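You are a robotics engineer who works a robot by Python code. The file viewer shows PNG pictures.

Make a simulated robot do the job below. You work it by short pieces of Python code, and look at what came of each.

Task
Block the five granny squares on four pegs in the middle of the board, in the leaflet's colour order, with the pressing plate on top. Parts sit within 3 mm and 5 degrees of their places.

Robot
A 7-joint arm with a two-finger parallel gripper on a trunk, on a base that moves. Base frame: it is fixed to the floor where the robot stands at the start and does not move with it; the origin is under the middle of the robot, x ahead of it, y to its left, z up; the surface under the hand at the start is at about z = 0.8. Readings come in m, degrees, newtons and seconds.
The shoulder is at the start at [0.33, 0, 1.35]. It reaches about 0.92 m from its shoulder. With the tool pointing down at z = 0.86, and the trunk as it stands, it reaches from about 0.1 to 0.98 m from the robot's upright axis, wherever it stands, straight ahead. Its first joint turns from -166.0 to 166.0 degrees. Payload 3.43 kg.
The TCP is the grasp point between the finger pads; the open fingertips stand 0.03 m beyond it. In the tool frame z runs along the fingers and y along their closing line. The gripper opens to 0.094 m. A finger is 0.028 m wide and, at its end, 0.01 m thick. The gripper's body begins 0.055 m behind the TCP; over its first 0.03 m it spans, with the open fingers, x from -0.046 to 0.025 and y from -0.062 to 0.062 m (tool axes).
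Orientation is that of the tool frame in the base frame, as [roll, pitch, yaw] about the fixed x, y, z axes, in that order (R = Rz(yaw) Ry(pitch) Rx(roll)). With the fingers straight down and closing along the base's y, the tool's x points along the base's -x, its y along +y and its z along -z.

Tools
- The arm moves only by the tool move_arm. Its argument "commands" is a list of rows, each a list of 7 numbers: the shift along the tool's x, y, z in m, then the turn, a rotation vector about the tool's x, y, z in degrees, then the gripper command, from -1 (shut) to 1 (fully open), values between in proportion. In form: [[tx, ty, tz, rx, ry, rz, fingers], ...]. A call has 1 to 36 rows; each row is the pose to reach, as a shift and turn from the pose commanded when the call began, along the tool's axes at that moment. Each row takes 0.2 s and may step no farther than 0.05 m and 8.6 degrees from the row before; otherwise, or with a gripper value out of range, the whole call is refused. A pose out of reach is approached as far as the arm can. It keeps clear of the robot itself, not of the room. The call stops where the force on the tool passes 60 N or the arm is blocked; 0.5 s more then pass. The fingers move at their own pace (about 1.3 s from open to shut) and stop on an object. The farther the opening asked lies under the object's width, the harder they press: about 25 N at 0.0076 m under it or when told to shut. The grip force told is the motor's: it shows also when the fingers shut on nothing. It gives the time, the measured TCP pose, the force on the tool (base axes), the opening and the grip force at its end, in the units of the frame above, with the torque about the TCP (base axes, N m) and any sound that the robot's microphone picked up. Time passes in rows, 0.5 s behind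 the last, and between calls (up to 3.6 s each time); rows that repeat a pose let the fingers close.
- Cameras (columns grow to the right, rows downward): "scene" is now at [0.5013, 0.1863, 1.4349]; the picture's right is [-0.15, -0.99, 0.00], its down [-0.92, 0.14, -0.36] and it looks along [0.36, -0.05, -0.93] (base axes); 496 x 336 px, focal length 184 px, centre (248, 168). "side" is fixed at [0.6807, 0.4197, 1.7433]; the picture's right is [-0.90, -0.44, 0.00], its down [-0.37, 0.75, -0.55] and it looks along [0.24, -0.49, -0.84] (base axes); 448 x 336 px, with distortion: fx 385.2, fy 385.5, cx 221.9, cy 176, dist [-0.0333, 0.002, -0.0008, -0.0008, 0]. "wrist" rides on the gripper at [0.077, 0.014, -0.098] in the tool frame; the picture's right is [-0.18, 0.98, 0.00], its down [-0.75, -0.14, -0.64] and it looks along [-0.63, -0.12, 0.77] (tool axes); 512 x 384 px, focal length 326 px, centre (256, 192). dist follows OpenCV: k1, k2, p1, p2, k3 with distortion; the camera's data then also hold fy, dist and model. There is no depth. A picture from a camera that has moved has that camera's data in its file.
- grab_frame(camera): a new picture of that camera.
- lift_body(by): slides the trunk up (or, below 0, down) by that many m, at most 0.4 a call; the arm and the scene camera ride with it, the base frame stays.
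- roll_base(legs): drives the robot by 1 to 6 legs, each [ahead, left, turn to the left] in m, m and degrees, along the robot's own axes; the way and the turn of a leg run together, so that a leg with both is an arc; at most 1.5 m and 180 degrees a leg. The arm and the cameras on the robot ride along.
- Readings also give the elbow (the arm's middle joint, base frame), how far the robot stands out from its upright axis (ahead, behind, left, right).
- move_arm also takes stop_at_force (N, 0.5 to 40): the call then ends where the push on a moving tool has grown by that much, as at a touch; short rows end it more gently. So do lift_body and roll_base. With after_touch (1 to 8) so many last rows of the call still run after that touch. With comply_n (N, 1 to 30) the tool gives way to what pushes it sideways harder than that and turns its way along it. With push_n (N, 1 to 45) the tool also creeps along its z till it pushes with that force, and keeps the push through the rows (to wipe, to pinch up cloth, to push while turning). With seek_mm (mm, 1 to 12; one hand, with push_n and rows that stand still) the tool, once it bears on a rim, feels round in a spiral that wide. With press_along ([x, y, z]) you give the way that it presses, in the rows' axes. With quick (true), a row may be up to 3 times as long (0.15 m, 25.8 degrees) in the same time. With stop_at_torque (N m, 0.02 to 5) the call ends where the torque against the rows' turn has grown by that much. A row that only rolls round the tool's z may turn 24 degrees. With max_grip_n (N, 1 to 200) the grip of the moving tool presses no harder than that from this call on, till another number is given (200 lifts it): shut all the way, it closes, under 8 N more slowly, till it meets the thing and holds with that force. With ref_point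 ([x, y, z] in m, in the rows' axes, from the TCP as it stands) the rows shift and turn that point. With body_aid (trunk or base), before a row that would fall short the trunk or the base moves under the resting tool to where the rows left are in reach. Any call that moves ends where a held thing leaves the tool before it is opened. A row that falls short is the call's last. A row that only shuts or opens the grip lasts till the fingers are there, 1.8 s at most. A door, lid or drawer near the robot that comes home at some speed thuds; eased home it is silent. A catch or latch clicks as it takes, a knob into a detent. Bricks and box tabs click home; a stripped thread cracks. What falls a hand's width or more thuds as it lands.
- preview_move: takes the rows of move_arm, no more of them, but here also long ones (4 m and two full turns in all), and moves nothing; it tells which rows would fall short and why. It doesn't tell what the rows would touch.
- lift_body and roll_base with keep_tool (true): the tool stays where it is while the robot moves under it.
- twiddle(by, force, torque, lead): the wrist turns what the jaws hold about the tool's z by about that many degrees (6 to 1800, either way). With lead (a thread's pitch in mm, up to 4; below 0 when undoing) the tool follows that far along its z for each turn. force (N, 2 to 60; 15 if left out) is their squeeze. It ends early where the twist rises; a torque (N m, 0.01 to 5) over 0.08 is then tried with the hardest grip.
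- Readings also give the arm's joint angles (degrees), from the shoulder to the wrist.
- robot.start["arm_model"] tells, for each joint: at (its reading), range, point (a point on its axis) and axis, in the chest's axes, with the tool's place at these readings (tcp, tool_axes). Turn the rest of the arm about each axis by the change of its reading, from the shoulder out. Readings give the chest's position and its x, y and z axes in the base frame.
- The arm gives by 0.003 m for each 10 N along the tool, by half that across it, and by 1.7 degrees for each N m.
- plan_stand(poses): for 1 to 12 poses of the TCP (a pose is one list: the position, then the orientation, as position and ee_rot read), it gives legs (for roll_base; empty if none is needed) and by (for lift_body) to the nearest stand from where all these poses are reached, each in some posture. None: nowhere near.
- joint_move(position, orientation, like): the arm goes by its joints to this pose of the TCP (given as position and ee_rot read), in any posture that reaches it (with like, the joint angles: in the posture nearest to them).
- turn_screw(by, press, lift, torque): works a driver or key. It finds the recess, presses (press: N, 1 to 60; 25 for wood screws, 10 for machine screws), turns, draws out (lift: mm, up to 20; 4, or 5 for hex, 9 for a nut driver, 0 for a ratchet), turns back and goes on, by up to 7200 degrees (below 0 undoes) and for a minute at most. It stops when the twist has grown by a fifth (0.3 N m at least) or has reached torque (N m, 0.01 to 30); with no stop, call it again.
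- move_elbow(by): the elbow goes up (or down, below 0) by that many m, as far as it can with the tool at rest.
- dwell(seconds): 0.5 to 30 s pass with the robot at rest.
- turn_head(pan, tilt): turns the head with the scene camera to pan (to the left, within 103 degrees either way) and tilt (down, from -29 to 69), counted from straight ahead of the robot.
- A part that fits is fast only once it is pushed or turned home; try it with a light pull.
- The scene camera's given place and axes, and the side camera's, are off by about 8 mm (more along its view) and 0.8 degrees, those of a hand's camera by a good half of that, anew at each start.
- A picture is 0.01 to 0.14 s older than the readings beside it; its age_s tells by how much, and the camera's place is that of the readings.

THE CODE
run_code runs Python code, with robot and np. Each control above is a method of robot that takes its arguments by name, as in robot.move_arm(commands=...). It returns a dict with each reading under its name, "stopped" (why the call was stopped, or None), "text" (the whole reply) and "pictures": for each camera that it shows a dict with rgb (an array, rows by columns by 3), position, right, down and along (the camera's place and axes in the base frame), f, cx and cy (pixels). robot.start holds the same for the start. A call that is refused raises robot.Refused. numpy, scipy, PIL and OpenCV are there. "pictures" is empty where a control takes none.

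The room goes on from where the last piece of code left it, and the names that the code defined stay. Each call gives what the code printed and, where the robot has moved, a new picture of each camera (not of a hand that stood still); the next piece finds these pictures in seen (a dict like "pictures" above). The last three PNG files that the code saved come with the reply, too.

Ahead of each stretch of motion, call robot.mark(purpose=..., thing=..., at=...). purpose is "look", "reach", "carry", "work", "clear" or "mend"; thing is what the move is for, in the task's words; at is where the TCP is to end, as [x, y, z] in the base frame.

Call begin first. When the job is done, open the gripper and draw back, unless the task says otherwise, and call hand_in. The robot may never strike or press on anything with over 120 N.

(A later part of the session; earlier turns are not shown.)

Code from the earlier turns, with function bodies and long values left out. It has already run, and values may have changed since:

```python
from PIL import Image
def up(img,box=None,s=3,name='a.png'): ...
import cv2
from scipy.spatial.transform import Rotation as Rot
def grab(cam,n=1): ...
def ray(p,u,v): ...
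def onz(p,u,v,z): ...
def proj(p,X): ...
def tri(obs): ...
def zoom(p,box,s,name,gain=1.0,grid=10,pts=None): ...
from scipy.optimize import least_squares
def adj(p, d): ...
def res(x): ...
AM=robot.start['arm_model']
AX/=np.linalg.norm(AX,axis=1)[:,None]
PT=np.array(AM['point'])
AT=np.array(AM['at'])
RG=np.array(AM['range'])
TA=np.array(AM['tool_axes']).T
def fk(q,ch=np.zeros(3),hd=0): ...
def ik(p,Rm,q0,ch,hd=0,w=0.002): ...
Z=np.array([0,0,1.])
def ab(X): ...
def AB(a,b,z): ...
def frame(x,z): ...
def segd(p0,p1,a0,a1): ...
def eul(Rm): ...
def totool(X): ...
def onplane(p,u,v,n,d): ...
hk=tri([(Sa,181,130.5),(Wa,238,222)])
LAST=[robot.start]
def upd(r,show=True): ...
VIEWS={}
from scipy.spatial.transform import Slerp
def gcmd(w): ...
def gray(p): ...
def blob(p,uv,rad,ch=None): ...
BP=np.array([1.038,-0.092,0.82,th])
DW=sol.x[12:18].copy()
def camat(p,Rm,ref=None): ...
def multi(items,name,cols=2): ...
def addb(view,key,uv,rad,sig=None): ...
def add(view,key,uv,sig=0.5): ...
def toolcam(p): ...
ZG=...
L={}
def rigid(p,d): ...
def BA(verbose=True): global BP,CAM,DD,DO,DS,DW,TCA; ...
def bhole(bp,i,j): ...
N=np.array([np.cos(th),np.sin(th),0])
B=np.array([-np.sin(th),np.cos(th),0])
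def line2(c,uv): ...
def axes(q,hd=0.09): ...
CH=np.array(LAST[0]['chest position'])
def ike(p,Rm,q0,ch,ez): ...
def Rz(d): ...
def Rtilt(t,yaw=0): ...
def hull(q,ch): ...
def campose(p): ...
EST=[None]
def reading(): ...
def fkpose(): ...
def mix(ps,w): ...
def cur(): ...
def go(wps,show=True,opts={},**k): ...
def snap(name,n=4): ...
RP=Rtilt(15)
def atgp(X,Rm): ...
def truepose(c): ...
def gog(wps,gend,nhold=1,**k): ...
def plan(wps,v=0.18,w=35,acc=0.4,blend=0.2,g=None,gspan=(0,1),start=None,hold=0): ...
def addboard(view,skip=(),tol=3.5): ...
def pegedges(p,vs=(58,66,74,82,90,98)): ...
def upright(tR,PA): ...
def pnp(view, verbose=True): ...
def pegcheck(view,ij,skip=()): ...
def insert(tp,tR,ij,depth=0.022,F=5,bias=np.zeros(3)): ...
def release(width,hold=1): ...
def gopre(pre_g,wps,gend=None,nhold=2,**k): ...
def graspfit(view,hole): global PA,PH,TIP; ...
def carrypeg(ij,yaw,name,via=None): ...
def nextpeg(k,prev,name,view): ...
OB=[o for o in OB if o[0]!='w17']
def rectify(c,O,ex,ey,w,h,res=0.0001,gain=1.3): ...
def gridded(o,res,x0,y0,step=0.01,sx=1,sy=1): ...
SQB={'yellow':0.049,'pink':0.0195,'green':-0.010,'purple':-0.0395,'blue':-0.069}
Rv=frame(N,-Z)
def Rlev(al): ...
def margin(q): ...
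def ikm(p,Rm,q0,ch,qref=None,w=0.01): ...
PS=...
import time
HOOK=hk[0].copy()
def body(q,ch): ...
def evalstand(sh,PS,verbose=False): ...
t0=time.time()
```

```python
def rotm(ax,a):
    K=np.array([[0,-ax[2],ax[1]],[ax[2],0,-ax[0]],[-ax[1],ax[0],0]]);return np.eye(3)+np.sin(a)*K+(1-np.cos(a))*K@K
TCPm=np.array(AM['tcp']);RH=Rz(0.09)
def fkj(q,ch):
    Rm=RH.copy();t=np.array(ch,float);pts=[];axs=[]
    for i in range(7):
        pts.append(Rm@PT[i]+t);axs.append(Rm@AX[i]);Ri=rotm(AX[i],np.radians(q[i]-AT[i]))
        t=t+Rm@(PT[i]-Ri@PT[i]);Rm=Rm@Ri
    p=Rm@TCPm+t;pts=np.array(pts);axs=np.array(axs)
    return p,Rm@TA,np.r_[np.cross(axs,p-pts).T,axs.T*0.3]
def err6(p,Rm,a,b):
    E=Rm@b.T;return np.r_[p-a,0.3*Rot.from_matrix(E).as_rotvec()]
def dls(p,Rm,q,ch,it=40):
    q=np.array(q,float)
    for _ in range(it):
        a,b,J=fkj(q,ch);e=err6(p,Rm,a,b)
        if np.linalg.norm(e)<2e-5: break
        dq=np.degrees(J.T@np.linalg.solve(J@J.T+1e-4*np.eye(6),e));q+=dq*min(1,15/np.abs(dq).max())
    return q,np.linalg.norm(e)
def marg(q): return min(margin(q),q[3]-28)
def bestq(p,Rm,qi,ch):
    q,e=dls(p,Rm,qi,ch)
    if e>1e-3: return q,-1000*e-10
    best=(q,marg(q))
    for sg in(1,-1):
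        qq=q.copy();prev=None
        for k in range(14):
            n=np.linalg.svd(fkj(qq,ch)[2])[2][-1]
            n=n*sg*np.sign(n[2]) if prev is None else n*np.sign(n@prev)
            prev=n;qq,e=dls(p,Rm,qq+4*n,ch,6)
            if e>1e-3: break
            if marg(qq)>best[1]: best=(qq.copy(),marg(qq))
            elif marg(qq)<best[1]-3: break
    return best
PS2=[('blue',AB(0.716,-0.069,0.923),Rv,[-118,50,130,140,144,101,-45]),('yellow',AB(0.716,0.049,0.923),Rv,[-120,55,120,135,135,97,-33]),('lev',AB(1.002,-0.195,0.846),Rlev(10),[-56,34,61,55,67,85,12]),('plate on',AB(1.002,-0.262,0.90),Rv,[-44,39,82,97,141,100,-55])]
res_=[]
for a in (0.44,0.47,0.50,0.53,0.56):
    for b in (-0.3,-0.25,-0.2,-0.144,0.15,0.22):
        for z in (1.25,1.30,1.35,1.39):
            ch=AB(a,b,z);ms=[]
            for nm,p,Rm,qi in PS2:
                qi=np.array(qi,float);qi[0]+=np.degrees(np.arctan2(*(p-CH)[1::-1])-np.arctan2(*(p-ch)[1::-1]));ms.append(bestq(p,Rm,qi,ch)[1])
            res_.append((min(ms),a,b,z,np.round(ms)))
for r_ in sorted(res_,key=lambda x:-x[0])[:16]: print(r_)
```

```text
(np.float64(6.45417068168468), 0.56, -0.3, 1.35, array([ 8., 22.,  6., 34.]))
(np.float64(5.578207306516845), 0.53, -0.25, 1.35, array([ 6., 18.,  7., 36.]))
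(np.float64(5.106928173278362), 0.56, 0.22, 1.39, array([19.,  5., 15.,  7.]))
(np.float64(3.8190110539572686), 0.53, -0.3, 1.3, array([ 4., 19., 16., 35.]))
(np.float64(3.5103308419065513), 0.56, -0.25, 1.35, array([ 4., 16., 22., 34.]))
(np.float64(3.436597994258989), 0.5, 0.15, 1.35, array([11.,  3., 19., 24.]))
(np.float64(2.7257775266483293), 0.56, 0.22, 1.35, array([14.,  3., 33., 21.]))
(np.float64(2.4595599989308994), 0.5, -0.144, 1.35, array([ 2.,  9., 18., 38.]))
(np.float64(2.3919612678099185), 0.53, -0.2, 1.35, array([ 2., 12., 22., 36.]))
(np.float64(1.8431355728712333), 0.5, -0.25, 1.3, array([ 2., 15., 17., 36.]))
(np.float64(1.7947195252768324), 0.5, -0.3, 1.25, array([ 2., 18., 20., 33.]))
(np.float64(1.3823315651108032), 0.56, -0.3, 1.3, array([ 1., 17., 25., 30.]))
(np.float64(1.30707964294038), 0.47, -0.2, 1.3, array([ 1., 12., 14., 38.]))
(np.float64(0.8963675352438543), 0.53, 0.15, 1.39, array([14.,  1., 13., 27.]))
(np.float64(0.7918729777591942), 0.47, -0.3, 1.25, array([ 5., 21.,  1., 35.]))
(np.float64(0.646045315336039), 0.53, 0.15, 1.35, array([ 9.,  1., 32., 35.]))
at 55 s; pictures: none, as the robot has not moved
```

```python
for a,b in [(0.524,-0.144),(0.48,-0.144),(0.46,-0.144),(0.48,-0.2),(0.46,-0.2),(0.50,-0.22)]:
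    out=[]
    for nm,p,Rm,qi,z in [PS2[0]+(1.40,),('blue up',AB(0.73,-0.069,0.96),Rv,PS2[0][3],1.40),PS2[1]+(1.40,),PS2[2]+(1.32,),PS2[2]+(1.30,),PS2[2]+(1.28,),('plate',AB(0.958,0.018,0.845),Rv,[-84,37,91,98,143,96,-21],1.30),PS2[3]+(1.30,)]:
        ch=AB(a,b,z);q,m=bestq(p,Rm,qi,ch);out.append((nm,z,round(m)))
        if (a,b)==(0.48,-0.2): print('    ',nm,z,np.round(q),np.round(ab(fk(q,ch)[2][3]),2))
    print(a,b,out)
print(LAST[0]['text'])
```

```text
0.524 -0.144 [('blue', 1.4, -1), ('blue up', 1.4, 3), ('yellow', 1.4, 13), ('lev', 1.32, 36), ('lev', 1.3, 41), ('lev', 1.28, 45), ('plate', 1.3, 35), ('plate on', 1.3, 33)]
0.48 -0.144 [('blue', 1.4, 8), ('blue up', 1.4, 8), ('yellow', 1.4, 18), ('lev', 1.32, 21), ('lev', 1.3, 28), ('lev', 1.28, 33), ('plate', 1.3, 37), ('plate on', 1.3, 37)]
0.46 -0.144 [('blue', 1.4, 12), ('blue up', 1.4, 10), ('yellow', 1.4, 20), ('lev', 1.32, 7), ('lev', 1.3, 19), ('lev', 1.28, 26), ('plate', 1.3, 39), ('plate on', 1.3, 38)]
     blue 1.4 [-127.   46.  135.  133.  149.   96.  -32.] [0.39 0.03 1.12]
     blue up 1.4 [-125.   43.  128.  137.  146.  104.  -31.] [0.41 0.03 1.11]
     yellow 1.4 [-129.   50.  121.  124.  139.   92.  -16.] [0.37 0.05 1.15]
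     lev 1.32 [-37.  41.  22.  36.  89. 101.  17.] [ 0.72 -0.09  1.06]
     lev 1.3 [-48.  40.  42.  47.  75.  96.  11.] [ 0.7  -0.06  1.03]
     lev 1.28 [-56.  44.  61.  53.  62.  89.   9.] [ 0.69 -0.03  1.03]
     plate 1.3 [-78.  68. 108.  94. 114.  75. -32.] [0.64 0.1  1.15]
     plate on 1.3 [-48.  73. 105. 100. 110.  79. -66.] [ 0.78 -0.01  1.18]
0.48 -0.2 [('blue', 1.4, 12), ('blue up', 1.4, 10), ('yellow', 1.4, 23), ('lev', 1.32, 8), ('lev', 1.3, 19), ('lev', 1.28, 25), ('plate', 1.3, 39), ('plate on', 1.3, 36)]
0.46 -0.2 [('blue', 1.4, 16), ('blue up', 1.4, 12), ('yellow', 1.4, 25), ('lev', 1.32, -22), ('lev', 1.3, 3), ('lev', 1.28, 17), ('plate', 1.3, 40), ('plate on', 1.3, 38)]
0.5 -0.22 [('blue', 1.4, 11), ('blue up', 1.4, 9), ('yellow', 1.4, 23), ('lev', 1.32, 16), ('lev', 1.3, 24), ('lev', 1.28, 29), ('plate', 1.3, 38), ('plate on', 1.3, 35)]
t: 55.0
position: [0.9861, -0.0486, 0.9022]
ee_rot: [179.8, 15.4, 99.7]
ft_force: [0.2, -0.9, 2.0]
torque: [-0.01, -0.01, -0.03]
opening: 0.0046
finger_force: 24.4
joint angles: [-61.8, 58.1, 98.7, 89.8, -69.5, -72.1, 50.1]
elbow: [0.7225, 0.2061, 1.1503]
joints allow a turn about the tool's z of: [120.0, -250.0]
trunk travel left (down, up): [-0.545, 0.065]
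robot x, y, heading: [0.2119, -0.0495, -0.2]
stands out: [0.85, 0.45, 0.34, 0.32]
chest position: [0.5397, -0.0498, 1.3495]
chest axes: [[1.0, -0.0015, -0.0002], [0.0015, 1.0, -0.0001], [0.0002, 0.0001, 1.0]]
head pan, tilt: [-8.6, 68.8]
stopped in row 9: the force on the tool changed by as much as was asked; the commanded pose now lies on the row's line, as far along as the tool got
at 55 s; pictures: none, as the robot has not moved
```

```python
ch2=AB(0.468,-0.17,1.40)
def toolpts(p,Rm):
    T=[[0,0,0.03],[0.014,0.025,0.03],[-0.014,-0.025,0.03],[0.102,0.035,-0.09],[0.102,-0.005,-0.09],[0.102,0.035,-0.125],[0.102,-0.005,-0.125],[-0.046,0.047,-0.055],[-0.046,-0.047,-0.055],[0.025,0.047,-0.055],[0.025,-0.047,-0.055]]
    return p+np.array(T)@Rm.T
qa,e=dls(AB(0.91,-0.246,0.952),RP,LAST[0]['joint angles'],ch2)
for st,Rs_ in [(AB(0.84,-0.06,1.04),Rtilt(15)),(AB(0.86,-0.10,1.05),Rtilt(0,-60)),(AB(0.86,-0.10,1.05),Rtilt(35,-30))]:
    qs=qa.copy()
    for s in np.linspace(0,1,10)[1:]:
        Ri=Slerp([0,1],Rot.from_matrix([RP,Rs_]))(s).as_matrix();qs,e=dls(AB(0.91,-0.246,0.952)*(1-s)+st*s,Ri,qs,ch2)
    en=AB(0.78,-0.04,1.0);qe,m=bestq(en,Rv,[-120,48,125,130,140,98,-33],ch2)
    print('start',np.round(qs),'end',np.round(qe),m)
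    for s in np.linspace(0,1,9):
        q=qs*(1-s)+qe*s;p,Rm,_=fkj(q,ch2);T=np.r_[toolpts(p,Rm),hull(q,ch2)]
        u=np.clip((p-st)@(en-st)/np.sum((en-st)**2),0,1)
        print('  ',np.round(ab(p),3),'dev %.2f'%np.linalg.norm(p-st-u*(en-st)),'max a %.3f min z %.3f min b %.3f leaflet %.3f'%((T@N).max(),T[:,2].min(),(T@B).min(),np.linalg.norm(T-L['LTL'],axis=1).min()))
```

```text
start [-91.  69. 100. 105. -81. -79.  65.] end [-105.   52.  113.  135.  132.  102.  -43.] 12.476441184644273
   [ 0.84 -0.06  1.04] dev 0.00 max a 0.916 min z 1.007 min b -0.090 leaflet 0.209
   [ 0.924 -0.045  1.026] dev 0.09 max a 0.960 min z 0.990 min b -0.091 leaflet 0.224
   [ 0.981 -0.06   1.067] dev 0.14 max a 1.021 min z 1.033 min b -0.103 leaflet 0.236
   [ 0.985 -0.112  1.121] dev 0.17 max a 1.021 min z 1.078 min b -0.139 leaflet 0.218
   [ 0.938 -0.177  1.142] dev 0.18 max a 0.966 min z 1.089 min b -0.209 leaflet 0.167
   [ 0.868 -0.218  1.111] dev 0.18 max a 0.933 min z 1.061 min b -0.246 leaflet 0.119
   [ 0.812 -0.205  1.048] dev 0.15 max a 0.907 min z 1.010 min b -0.244 leaflet 0.078
   [ 0.788 -0.137  0.998] dev 0.09 max a 0.893 min z 0.958 min b -0.176 leaflet 0.144
   [ 0.78 -0.04  1.  ] dev 0.00 max a 0.882 min z 0.970 min b -0.139 leaflet 0.199
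start [-76.  80. 105. 108. -75. -80. 105.] end [-105.   52.  113.  135.  132.  102.  -43.] 12.476441184644273
   [ 0.86 -0.1   1.05] dev 0.00 max a 0.966 min z 1.020 min b -0.164 leaflet 0.158
   [ 0.941 -0.106  1.039] dev 0.08 max a 0.982 min z 0.998 min b -0.168 leaflet 0.194
   [ 0.987 -0.136  1.075] dev 0.13 max a 1.025 min z 1.035 min b -0.184 leaflet 0.196
   [ 0.977 -0.184  1.119] dev 0.16 max a 1.006 min z 1.067 min b -0.206 leaflet 0.184
   [ 0.921 -0.229  1.133] dev 0.17 max a 0.949 min z 1.072 min b -0.255 leaflet 0.140
   [ 0.852 -0.245  1.102] dev 0.15 max a 0.923 min z 1.049 min b -0.279 leaflet 0.100
   [ 0.804 -0.216  1.043] dev 0.13 max a 0.899 min z 1.003 min b -0.256 leaflet 0.058
   [ 0.787 -0.14   0.997] dev 0.08 max a 0.891 min z 0.958 min b -0.180 leaflet 0.139
   [ 0.78 -0.04  1.  ] dev 0.00 max a 0.882 min z 0.970 min b -0.139 leaflet 0.199
start [-80.  64.  96.  87. -99. -90. 102.] end [-105.   52.  113.  135.  132.  102.  -43.] 12.476441184644273
   [ 0.86 -0.1   1.05] dev 0.00 max a 0.978 min z 1.017 min b -0.129 leaflet 0.193
   [ 0.934 -0.07   0.99 ] dev 0.10 max a 0.974 min z 0.957 min b -0.112 leaflet 0.228
   [ 1.003 -0.057  1.008] dev 0.16 max a 1.044 min z 0.969 min b -0.104 leaflet 0.248
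   [ 1.027 -0.092  1.069] dev 0.17 max a 1.065 min z 1.034 min b -0.129 leaflet 0.219
   [ 0.987 -0.161  1.113] dev 0.15 max a 1.016 min z 1.057 min b -0.186 leaflet 0.211
   [ 0.906 -0.215  1.102] dev 0.13 max a 0.957 min z 1.045 min b -0.243 leaflet 0.140
   [ 0.832 -0.213  1.045] dev 0.12 max a 0.922 min z 1.006 min b -0.251 leaflet 0.089
   [ 0.794 -0.145  0.993] dev 0.08 max a 0.899 min z 0.953 min b -0.184 leaflet 0.140
   [ 0.78 -0.04  1.  ] dev 0.00 max a 0.882 min z 0.970 min b -0.139 leaflet 0.199
at 55 s; pictures: none, as the robot has not moved
```

```python
p0,R0=reading()
robot.mark(purpose='clear',thing='fourth peg',at=list(map(float,p0+0.05*Z)))
release(0.02,1)
upd(robot.lift_body(by=0.05))
st=AB(0.84,0.02,1.06);en=AB(0.775,0.03,1.02)
robot.mark(purpose='reach',thing='purple square (new stand, and wrist turned over so that the hand can lie level above the board)',at=list(map(float,en)))
d=AB(-0.056,-0.026,0)
upd(robot.roll_base(legs=[[float(d[0]),float(d[1]),0]]))
EST[0]=reading();p0,R0=cur()
go([(p0+AB(-0.01,0.05,0.04),R0),(st,Rtilt(10,20))],v=0.2)
CH=np.array(LAST[0]['chest position']);print(ab(CH),LAST[0]['chest axes'],LAST[0]['robot x, y, heading'])
qs=np.array(LAST[0]['joint angles']);qe,m=bestq(en,Rv,[-115,50,115,130,135,100,-33],CH);print(qe,m)
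for s in np.linspace(0,1,9):
    q=qs*(1-s)+qe*s;p,Rm,_=fkj(q,CH);T=np.r_[toolpts(p,Rm),hull(q,CH)]
    u=np.clip((p-st)@(en-st)/np.sum((en-st)**2),0,1)
    print('  ',np.round(ab(p),3),'dev %.2f'%np.linalg.norm(p-st-u*(en-st)),'max a %.3f min z %.3f min b %.3f leaflet %.3f'%((T@N).max(),T[:,2].min(),(T@B).min(),np.linalg.norm(T-L['LTL'],axis=1).min()))
W18=snap('w18');zoom(W18,(0,0,512,260),2.8,'a.png',1.3,20)
```

```text
t 57.1 abz [ 0.9632 -0.2193  0.9522] rot [-179.8, 15.2, 99.8] F [0.0, -0.5, -0.2] T [-0.01, 0.01, -0.02] open 0.0196 grip 0.0 q [-61.5, 58.3, 98.8, 89.5, -69.9, -72.3, 50.1] elbow [0.746 0.078 1.2  ] stopped None
t 58.3 abz [ 0.9073 -0.247   0.9516] rot [-179.8, 15.2, 99.8] F [0.4, -0.3, 0.3] T [0.04, -0.02, 0.04] open 0.0196 grip 0.1 q [-61.5, 58.3, 98.8, 89.5, -69.9, -72.3, 50.1] elbow [0.691 0.051 1.202] stopped None
t 60.8 abz [0.842  0.0214 1.0579] rot [179.9, 10.1, 120.1] F [1.1, -0.5, -1.0] T [0.03, 0.04, 0.02] open 0.0196 grip 0.0 q [-97.1, 71.3, 96.9, 102.4, -78.4, -81.5, 53.7] elbow [0.524 0.177 1.277] stopped None
[ 0.4672 -0.1682  1.4013] [[1.0, -0.0015, -0.0002], [0.0015, 1.0, -0.0001], [0.0002, 0.0001, 1.0]] [0.1601, -0.0847, -0.1]
[-109.5012   57.1301  108.0703  132.1019  125.8522   99.8244  -34.698 ] 14.89807327417168
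   [0.84  0.024 1.059] dev 0.00 max a 0.897 min z 1.027 min b -0.026 leaflet 0.276
   [0.922 0.053 1.052] dev 0.09 max a 0.953 min z 1.017 min b -0.010 leaflet 0.304
   [0.981 0.046 1.096] dev 0.15 max a 1.016 min z 1.063 min b -0.017 leaflet 0.307
   [ 0.994 -0.005  1.149] dev 0.18 max a 1.029 min z 1.105 min b -0.043 leaflet 0.294
   [ 0.96  -0.077  1.167] dev 0.19 max a 0.990 min z 1.114 min b -0.105 leaflet 0.254
   [ 0.899 -0.128  1.135] dev 0.18 max a 0.939 min z 1.084 min b -0.154 leaflet 0.205
   [ 0.84  -0.125  1.072] dev 0.15 max a 0.917 min z 1.033 min b -0.162 leaflet 0.161
   [ 0.801 -0.063  1.021] dev 0.09 max a 0.896 min z 0.981 min b -0.102 leaflet 0.205
   [0.775 0.03  1.02 ] dev 0.00 max a 0.877 min z 0.990 min b -0.074 leaflet 0.262
w18 cam-est [ 1.8  1.8 -1.2] read-est [ 1.5  1.1 -1.6] fk-est [-0.3  3.2 -0.3] rot [-0.02 -0.04  0.11]
at 61 s; pictures: scene, wrist, side, a.png
```

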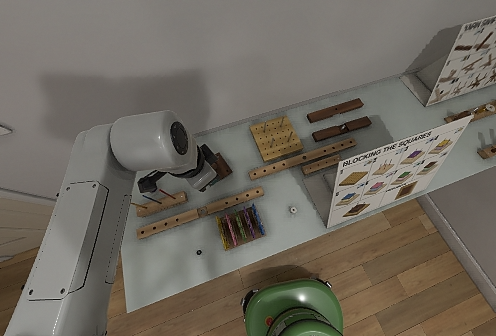

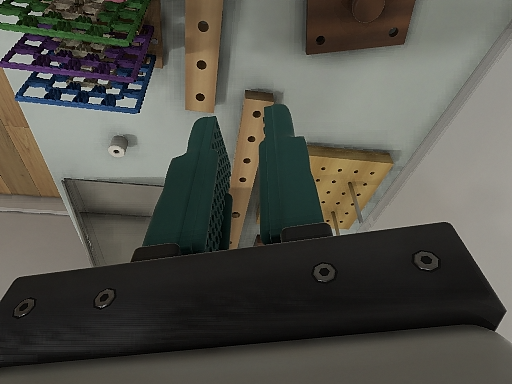

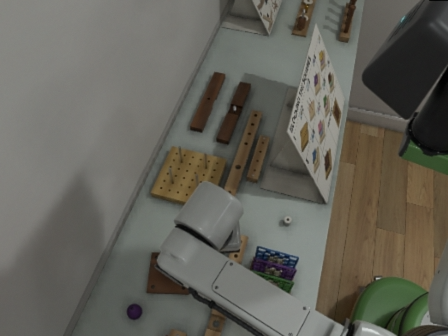

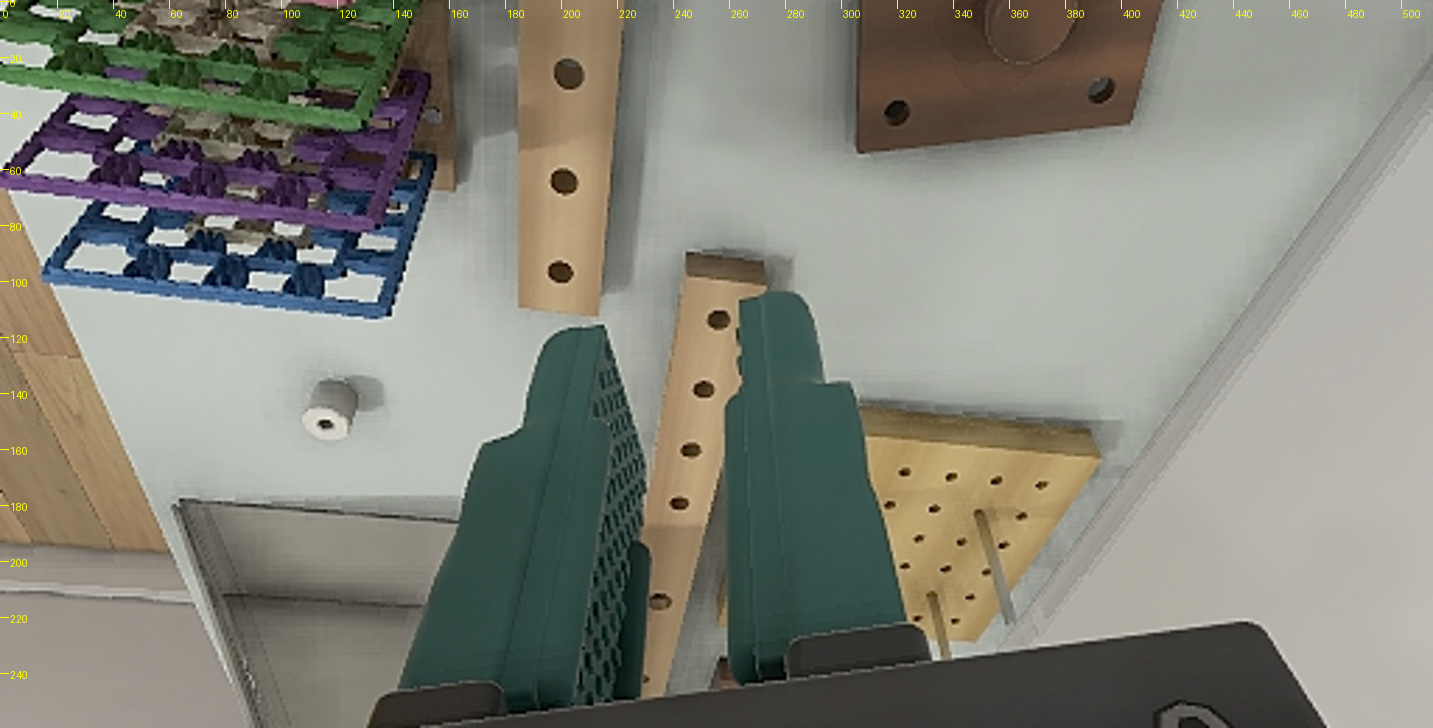

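```python
S2=grab('scene',6);D2=grab('side',6)
r=upd(robot.joint_move(position=list(map(float,en)),orientation=list(map(float,eul(Rv))),like=list(map(float,qe))),'all')
EST[0]=mix([reading(),(en,Rv)],[1,1])
W19=snap('w19');zoom(W19,(100,0,512,260),3.4,'a.png',1.3,20)
zoom(W18,(0,0,170,125),8,'b.png',1.4,10)
```

```text
t: 67.7
position: [0.759, 0.1641, 1.0189]
ee_rot: [179.7, 0.0, 10.0]
ft_force: [0.1, -0.4, 0.4]
torque: [-0.01, -0.01, 0.01]
opening: 0.0196
finger_force: 0.1
joint angles: [-109.3, 58.8, 108.6, 132.2, 124.8, 98.3, -35.6]
elbow: [0.4201, 0.2188, 1.1988]
trunk travel left (down, up): [-0.595, 0.015]
robot x, y, heading: [0.1601, -0.0847, -0.1]
stands out: [0.703, 0.45, 0.389, 0.324]
chest position: [0.4892, -0.0845, 1.4013]
chest axes: [[1.0, -0.0015, -0.0001], [0.0015, 1.0, -0.0001], [0.0001, 0.0001, 1.0]]
head pan, tilt: [-8.6, 68.8]
w19 cam-est [ 1.4 -0.6  1.1] read-est [ 0.5 -0.1 -0.6] fk-est [-1.2  1.2  1.3] rot [-0.12  0.06 -0.01]
at 68 s; pictures: scene, wrist, side, a.png, b.png
```

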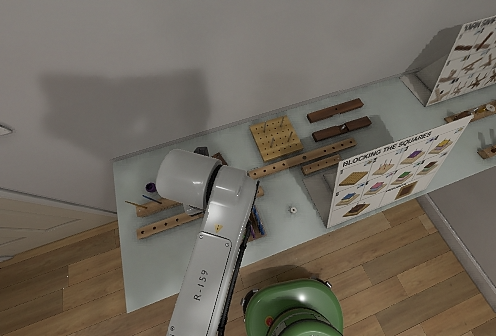

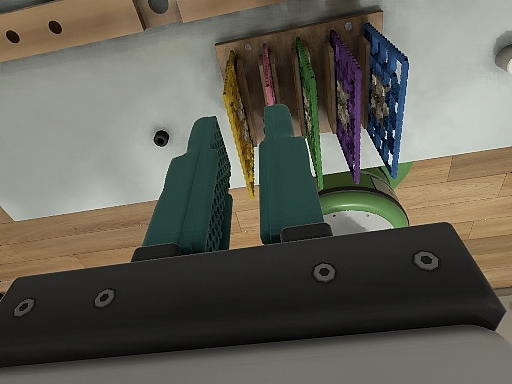

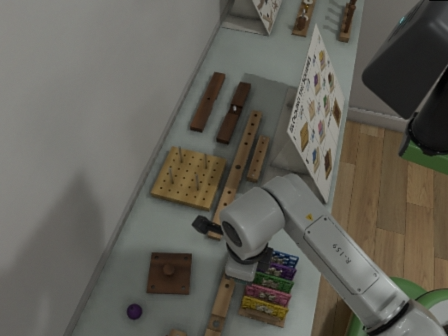

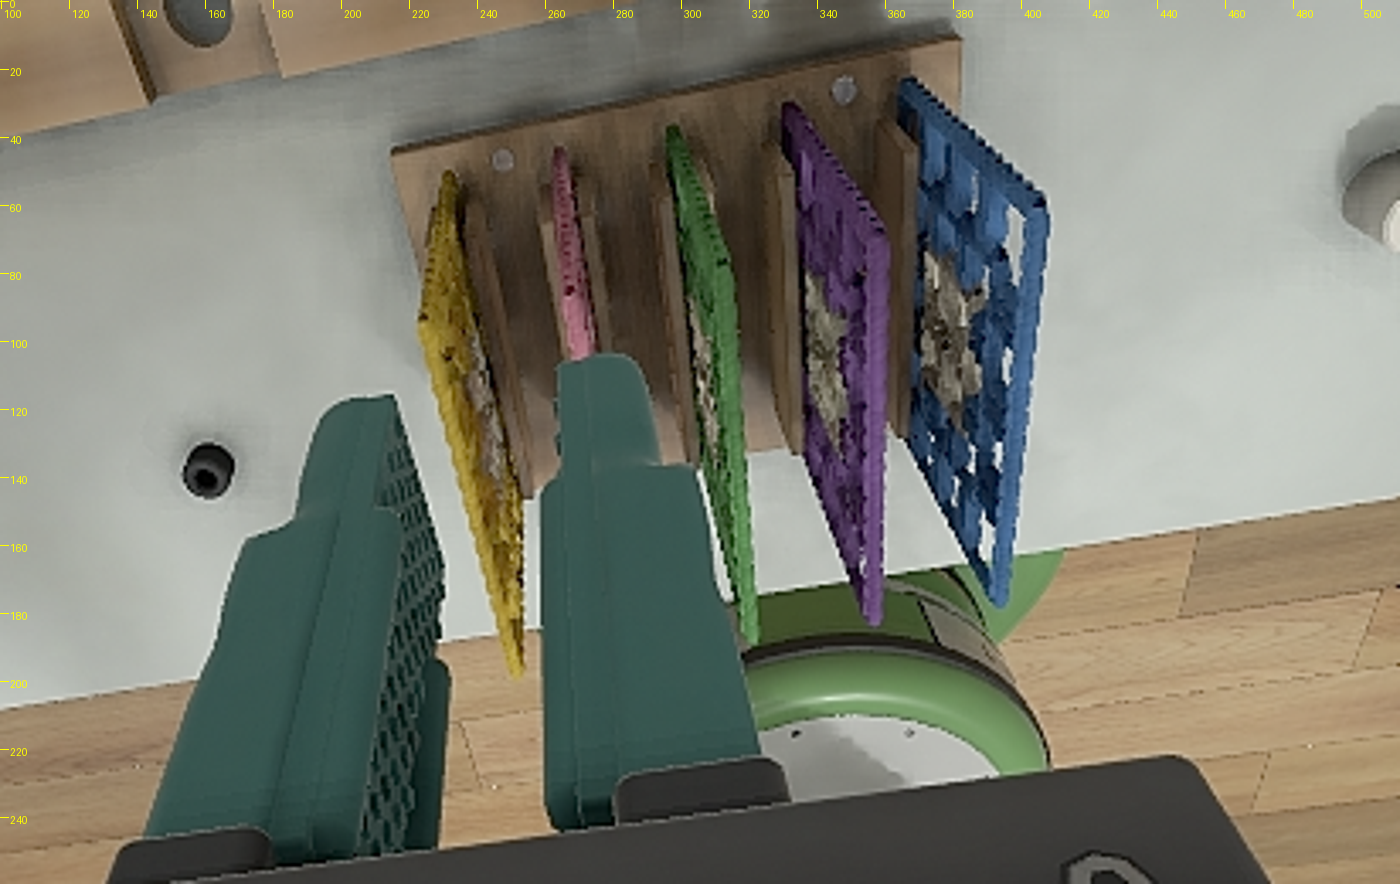

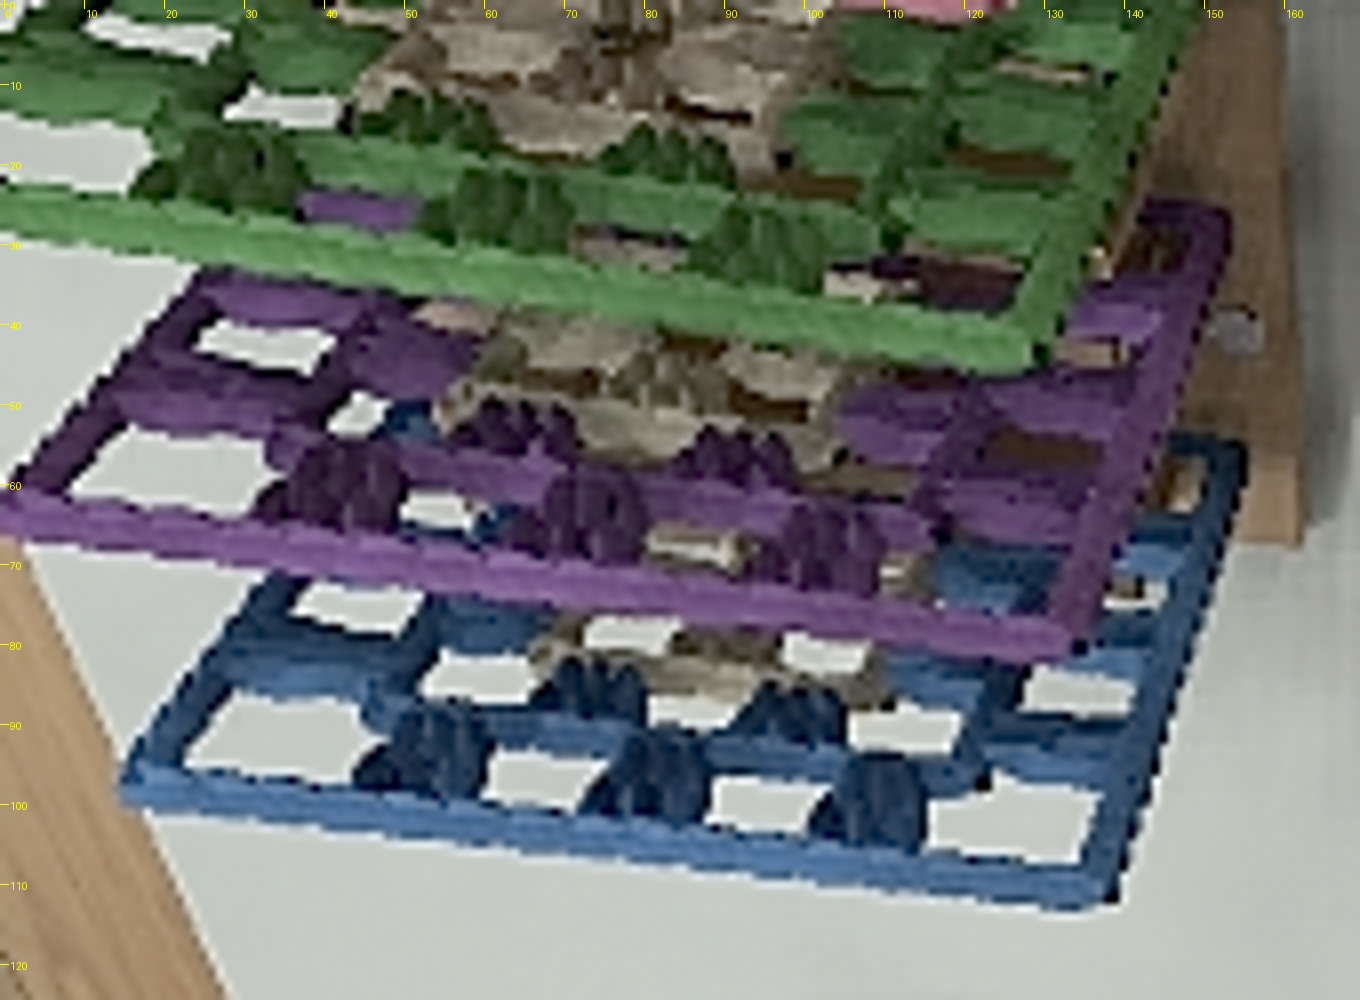

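```python
for k,(uv,rd) in {'c1':((199.5,96.5),4.2),'c2':((200.8,64.2),4.6),'c3':((202.6,25.7),5.3),'b1':((256.3,113.5),3.7),'b2':((251,138.3),3.3),'b3':((246.3,160),3),'b4':((242.2,179),2.8)}.items(): addb('w18',k,uv,rd)
add('w18','p4',(319.5,39.5),.4);add('w18','p2',(392.5,31.5),.4);add('w18','spool',(115.7,150.8),.4);add('w18','rs2',(154.3,40.6),.4)
addboard('w18',skip=[(4,1),(4,4),(1,1),(1,4)],tol=4)
add('w19','rs1',(247.4,46.5),.3);add('w19','rs2',(347.8,25.7),.3);add('w19','rackFL',(214.7,43.5),.7);addb('w19','c5',(55,27),6);addb('w19','c6',(12.5,37),6.5)
addb('w0','c5',(225.7,87),4.4);addb('w0','c6',(261,75),4.6);ZG[0]+=['c5','c6']
OB=[o for o in OB if not(o[1] in('rackFL','yTF','pTF'))]
BA(False)
for v in('w18','w19'): print(v,1000*ab(CAM[v]['position']-adj(VIEWS[v],DW)['position']))
SC={'blue':[('w18','TN',(15,98)),('w18','TF',(139,112)),('w18','BF',(155,55)),('w19','TF',(405.5,59)),('w19','TN',(393,177.5)),('w19','BF',(366.3,23))],
'purple':[('w18','TF',(134.3,81)),('w18','BF',(153,25.5)),('w19','TF',(358.3,70)),('w19','TN',(356,183.3)),('w19','BF',(332,30))],
'green':[('w18','TF',(130,45)),('w19','TF',(312.5,79)),('w19','TN',(320,188.7)),('w19','BF',(297.5,36.5))],
'yellow':[('w19','TF',(225,95)),('w19','TN',(251.2,198.7)),('w19','BF',(231.5,50)),('w0','TF',(52,132.5))],
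'pink':[('w19','BF',(264,43)),('w19','TF',(268,87)),('w0','TF',(26.5,143))]}
CO={'TF':(1,1),'TN':(-1,1),'BF':(1,-1),'BN':(-1,-1)}
def sqpt(x,h,zc,c): return AB(x[0]+c[0]*h,x[1]+x[2]*c[1]*h+x[3]*c[0]*h,zc+c[1]*h)
cols=list(SC)
def f(x):
    r=[]
    for i,k in enumerate(cols):
        xi=x[2+4*i:6+4*i]
        for v,c,uv in SC[k]: r+=list((proj(CAM[v],sqpt(xi,x[0],x[1],CO[c]))[0]-uv)/0.7)
        r+=[xi[2]/0.03,xi[3]/0.01]
    return np.array(r)
s=least_squares(f,np.r_[0.05,0.855,np.ravel([[0.716,SQB[k],0,0] for k in cols])],x_scale=1e-3,loss='soft_l1')
print('half',s.x[0],'zc',s.x[1],'rms',np.sqrt((s.fun**2).mean()));SQ={k:s.x[2+4*i:6+4*i] for i,k in enumerate(cols)};ZC=s.x[1]
for k in cols: print(k,SQ[k],'top b',SQ[k][1]+SQ[k][2]*0.05)
print(ab(L['rs1']) if 'rs1' in L else '',ab(L['rs2']),ab(BP[:3]),ab(L['knob']),[ab(L[k]) for k in('p1','p2','p3','p4')])
gridded(rectify(CAM['w18'],AB(0.65,SQ['blue'][1],0.92),N,-Z,0.13,0.13),0.0001,0.65,0.92,sy=-1).save('a.png')
# finger thickness along its length, from the outline of the right finger
tc=TCA
for uv in [(287,104),(292,118),(294,135),(304,136),(309,165),(311,175),(322,218)]:
    o,d=ray(tc,*uv);X=o+d*(0.014-o[0])/d[0];print(uv,'z %.4f thick %.4f'%(X[2],X[1]-0.0098))
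```

```text
w18 13 holes, median shift [-0.0481 -0.9297] area 1.016976675780239
no blob w19 c6
w18 [ 0.0453 -0.1621  0.4209]
w19 [0.0527 0.3142 0.0767]
half 0.04870097420734335 zc 0.8563980136478638 rms 0.9330814637012973
blue [ 0.7161 -0.0712 -0.0009 -0.0045] top b -0.07125220933017848
purple [ 0.7154 -0.0413  0.0012 -0.0051] top b -0.04122369156795515
green [ 0.7155 -0.0114  0.0036 -0.0095] top b -0.01121908731546762
yellow [ 0.7157  0.049   0.0021 -0.0057] top b 0.049062982836946156
pink [ 0.7158  0.0185  0.0028 -0.    ] top b 0.018591588133745236
 [ 0.7634 -0.0574  0.8029] [ 1.0023 -0.2622  0.8224] [0.9593 0.0172 0.83  ] [array([0.9863, 0.0617, 0.8065]), array([ 1.0053, -0.0106,  0.8065]), array([0.9138, 0.0428, 0.8065]), array([ 0.9328, -0.0297,  0.8065])]
(287, 104) z 0.0286 thick 0.0108
(292, 118) z 0.0159 thick 0.0117
(294, 135) z 0.0031 thick 0.0113
(304, 136) z 0.0013 thick 0.0147
(309, 165) z -0.0162 thick 0.0142
(311, 175) z -0.0213 thick 0.0142
(322, 218) z -0.0396 thick 0.0145
at 68 s; pictures: a.png
```

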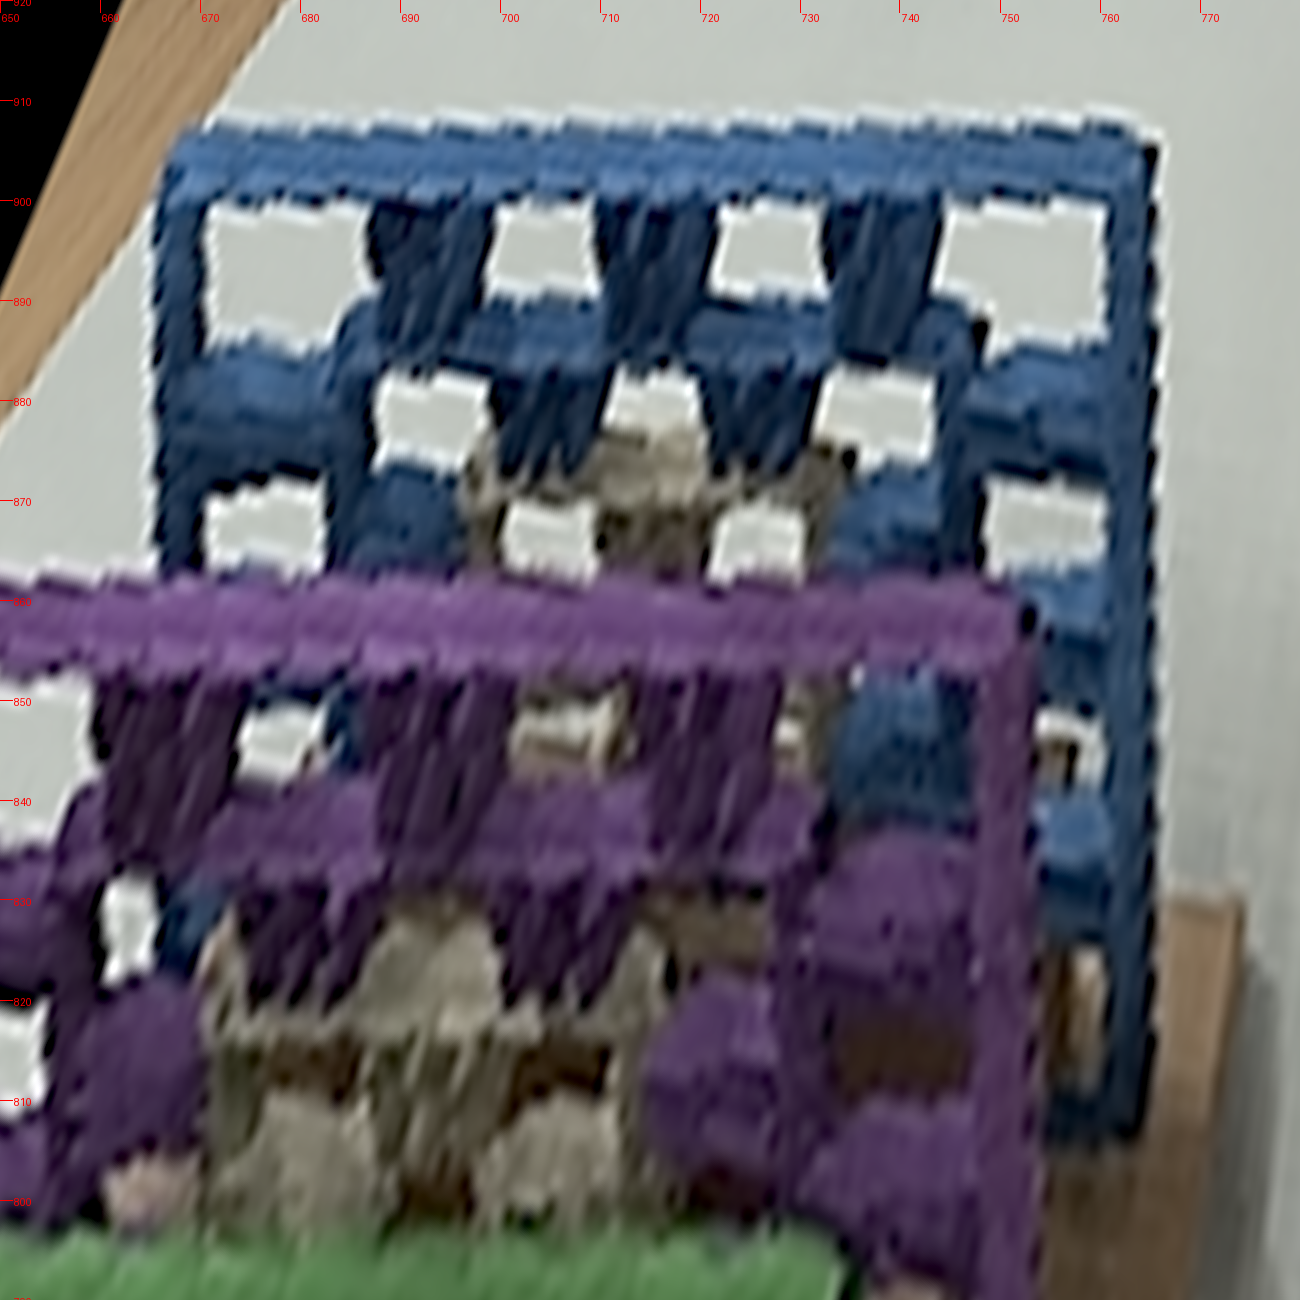

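```python
SQB={'yellow':0.0487,'pink':0.0187,'green':-0.0113,'purple':-0.0413,'blue':-0.0713};SA=0.7155;ZC=0.856
EST[0]=truepose(CAM['w19'])
def sqpath(col): 
    g=AB(SA,SQB[col],0.923);return [(g+AB(0.012,0,0.036),Rv),(g+AB(0.002,0,0.02),Rv,0.07),(g,Rv,0.05)]
wp=sqpath('purple');rows,_=plan(wp,v=0.14);t=robot.preview_move(commands=rows)['text'];print(t)
assert 'every row' in t
robot.mark(purpose='reach',thing='purple square',at=list(map(float,wp[-1][0])))
gog(wp,-1.0,2,v=0.14)
print(LAST[0]['chest position'])
W20=snap('w20');c=adj(W20,DW)
def sqout(b,a=SA,zc=ZC,h=0.05): return np.array([AB(a+i*h,b,zc+j*h) for i in(-1,1) for j in(-1,1)])
zoom(W20,(60,0,460,250),3.5,'a.png',1.4,20,proj(c,np.r_[np.concatenate([sqout(b) for b in SQB.values()]),[L['rs2']]]))
```

```text
every row is in reach
t 71.1 abz [ 0.7131 -0.0398  0.9213] rot [-179.7, -0.1, 10.1] F [-0.6, 0.2, -0.1] T [0.01, 0.0, -0.01] open 0.0042 grip 25.3 q [-117.6, 53.4, 134.2, 133.0, 145.1, 90.0, -40.9] elbow [0.408 0.109 1.158] stopped None
[0.4896, -0.0851, 1.4005]
w20 cam-est [-0.2 -0.3 -0.3] read-est [-1.9  1.2 -1.4] fk-est [-2.2  1.  -0.3] rot [ 0.2  -0.01  0.08]
at 71 s; pictures: scene, wrist, side, a.png
```

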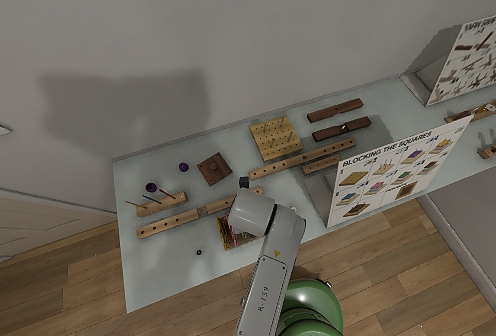

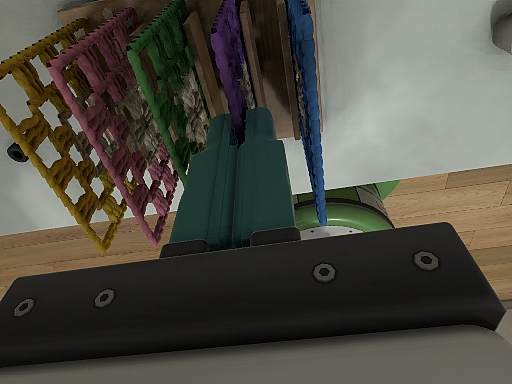

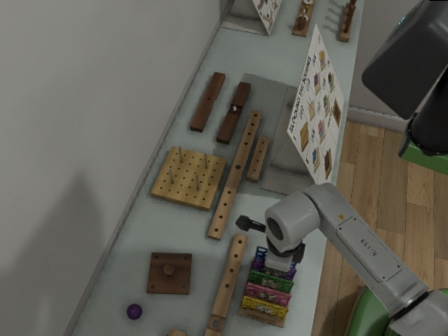

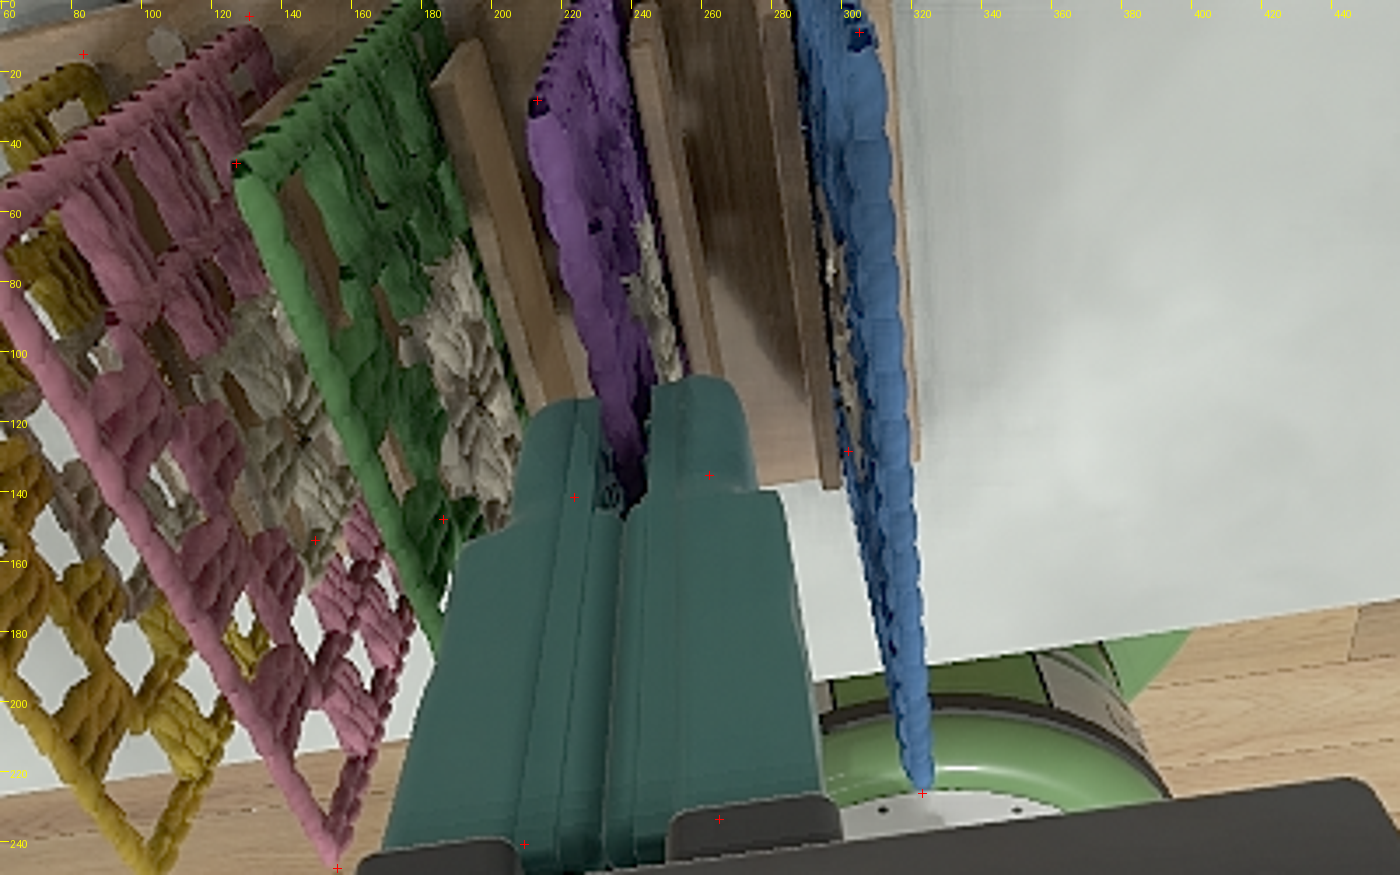

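```python
AL=12.0;PEGTOP=0.893;DT=0.11
def sqfit(view,col,others):
    global SQC,SQR
    # camera pose from the corner dots of the squares in the rack
    P=np.array([AB(SA+c[0]*0.0495,SQB[k],ZC+c[1]*0.0495) for k,c,uv in others]);U=np.array([o[2] for o in others])
    f=lambda d:np.r_[((proj(adj(VIEWS[view],DW+d),P)-U)/1.0).ravel(),d/np.r_[[0.0008]*3,[0.0015]*3]]
    so=least_squares(f,np.zeros(6),x_scale=1e-3);CAM[view]=adj(VIEWS[view],DW+so.x);tp,tR=truepose(CAM[view]);EST[0]=(tp,tR)
    SQC=tR.T@(AB(SA,SQB[col],ZC)-tp);dz=tR.T@(-Z);print('d',so.x,'res',np.round(so.fun[:-6],1),'centre in tool',SQC,'down in tool',dz)
    SQC[1]=0;SQR=Rot.from_euler('y',np.arctan2(dz[0],dz[2])).as_matrix()   # square axes in the tool frame
sqfit('w20','purple',[('green',(1,1),(128.3,47.5)),('purple',(1,1),(213.3,29.7)),('blue',(1,1),(305.5,11)),('pink',(-1,1),(155.5,245.5)),('blue',(-1,1),(322,224.5))])
def sqpose(C,al): 
    Rm=Rlev(al)@SQR.T;return C-Rm@SQC,Rm
def carryplan():
    p0,R0=cur();C=BP[:3]-0.0015*B;C[2]=PEGTOP+0.021+DT;pe,Re=sqpose(C,AL)
    def Rs(f): return Slerp([0,1],Rot.from_matrix([R0,Re]))(f).as_matrix()
    return [(p0+AB(0.003,0,0.03),R0,0.06),(p0+AB(0.05,0,0.06),R0,0.14),(p0+AB(0.12,0,0.085),Rs(0.06)),(pe,Re)]
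wp=carryplan();rows,world=plan(wp,v=0.18,w=38);print(len(rows),robot.preview_move(commands=rows)['text'])
q=np.array(LAST[0]['joint angles'])
for p,Rm in world:
    q,e=dls(p,Rm,q,CH);cs=np.array([p+Rm@(SQC+np.array([i*.05,0,j*.05])) for i in(-1,1) for j in(-1,1)]);T=np.r_[toolpts(p,Rm),hull(q,CH)]
    print(np.round(ab(p),3),np.round(q),'sq min a %.3f min z %.3f'%((cs@N).min(),cs[:,2].min()),'max a %.3f'%(T@N).max())
```

```text
d [ 0.0001  0.     -0.0004 -0.0002  0.0003 -0.0005] res [-0.   0.   0.3 -0.  -0.7 -0.4  0.3  0.7  0.6  0.1] centre in tool [0.0004 0.0001 0.0667] down in tool [-0.0008  0.0045  1.    ]
19 every row is in reach
[ 0.715 -0.041  0.925] [-117.   53.  134.  133.  145.   91.  -41.] sq min a 0.666 min z 0.809 max a 0.817
[ 0.716 -0.041  0.934] [-117.   53.  133.  134.  144.   92.  -41.] sq min a 0.667 min z 0.817 max a 0.818
[ 0.718 -0.041  0.945] [-116.   54.  131.  136.  143.   93.  -42.] sq min a 0.668 min z 0.829 max a 0.820
[ 0.728 -0.041  0.958] [-115.   53.  128.  136.  141.   95.  -42.] sq min a 0.679 min z 0.841 max a 0.830
[ 0.749 -0.041  0.972] [-111.   53.  123.  136.  138.   98.  -43.] sq min a 0.699 min z 0.855 max a 0.851
[ 0.775 -0.041  0.985] [-106.   52.  116.  133.  134.  100.  -42.] sq min a 0.726 min z 0.869 max a 0.877
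[ 0.806 -0.042  0.997] [-101.   51.  109.  130.  129.  101.  -42.] sq min a 0.757 min z 0.881 max a 0.908
[ 0.834 -0.046  1.006] [-96.  50. 102. 126. 124. 100. -40.] sq min a 0.784 min z 0.890 max a 0.936
[ 0.854 -0.059  1.011] [-93.  49.  97. 123. 119.  98. -38.] sq min a 0.804 min z 0.897 max a 0.956
[ 0.87  -0.074  1.014] [-91.  48.  93. 119. 113.  96. -36.] sq min a 0.821 min z 0.904 max a 0.972
[ 0.887 -0.09   1.017] [-89.  46.  89. 115. 107.  93. -34.] sq min a 0.837 min z 0.913 max a 0.989
[ 0.903 -0.106  1.02 ] [-86.  45.  85. 111. 101.  91. -31.] sq min a 0.854 min z 0.924 max a 1.005
[ 0.92  -0.121  1.023] [-82.  44.  81. 106.  96.  89. -28.] sq min a 0.870 min z 0.936 max a 1.022
[ 0.936 -0.137  1.026] [-79.  43.  77. 101.  90.  87. -25.] sq min a 0.887 min z 0.950 max a 1.038
[ 0.953 -0.152  1.029] [-75.  42.  73.  95.  85.  85. -21.] sq min a 0.903 min z 0.964 max a 1.055
[ 0.969 -0.168  1.032] [-70.  42.  69.  88.  79.  84. -17.] sq min a 0.920 min z 0.980 max a 1.071
[ 0.986 -0.183  1.035] [-65.  42.  65.  81.  73.  83. -12.] sq min a 0.936 min z 0.997 max a 1.088
[ 0.998 -0.195  1.037] [-61.  42.  62.  75.  68.  84.  -9.] sq min a 0.948 min z 1.009 max a 1.100
[ 1.002 -0.198  1.038] [-59.  42.  61.  73.  66.  84.  -7.] sq min a 0.952 min z 1.014 max a 1.104
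at 71 s; pictures: scene, wrist, side
```

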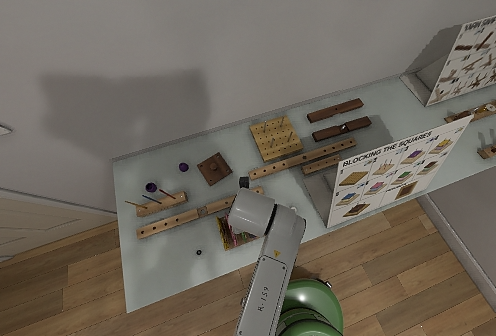

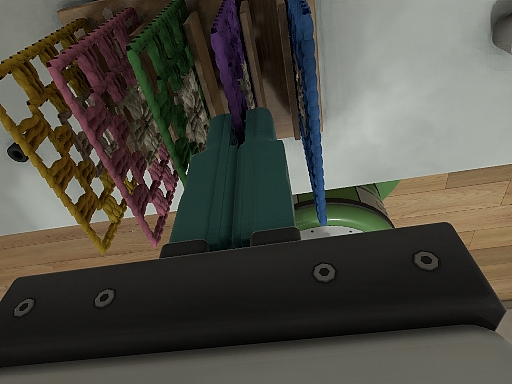

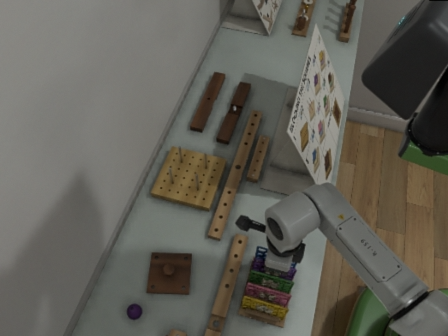

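```python
robot.mark(purpose='carry',thing='purple square onto the four pegs',at=list(map(float,sqpose(BP[:3]+0.013*Z,AL)[0])))
go(wp,v=0.18,w=38)
q=np.array(LAST[0]['joint angles']);CH=np.array(LAST[0]['chest position']);h=hull(q,CH);print('max a',(h@N).max(),'min z',h[:,2].min(),CH)
W21=snap('w21')
```

```text
t 75.4 abz [ 1.     -0.1987  1.0369] rot [101.8, 0.1, 9.8] F [0.5, 0.3, 0.2] T [-0.01, 0.0, -0.02] open 0.0042 grip 25.1 q [-60.8, 43.7, 63.8, 73.5, 64.2, 82.5, -6.9] elbow [0.661 0.015 1.144] stopped None
max a 1.0431955014705445 min z 1.034709349734449 [ 0.4898 -0.0852  1.4005]
w21 cam-est [-0.1 -0.4  0.8] read-est [-1.4 -0.2 -0.7] fk-est [-1.2  1.3  1. ] rot [-0.16  0.13 -0.04]
at 75 s; pictures: scene, wrist, side
```

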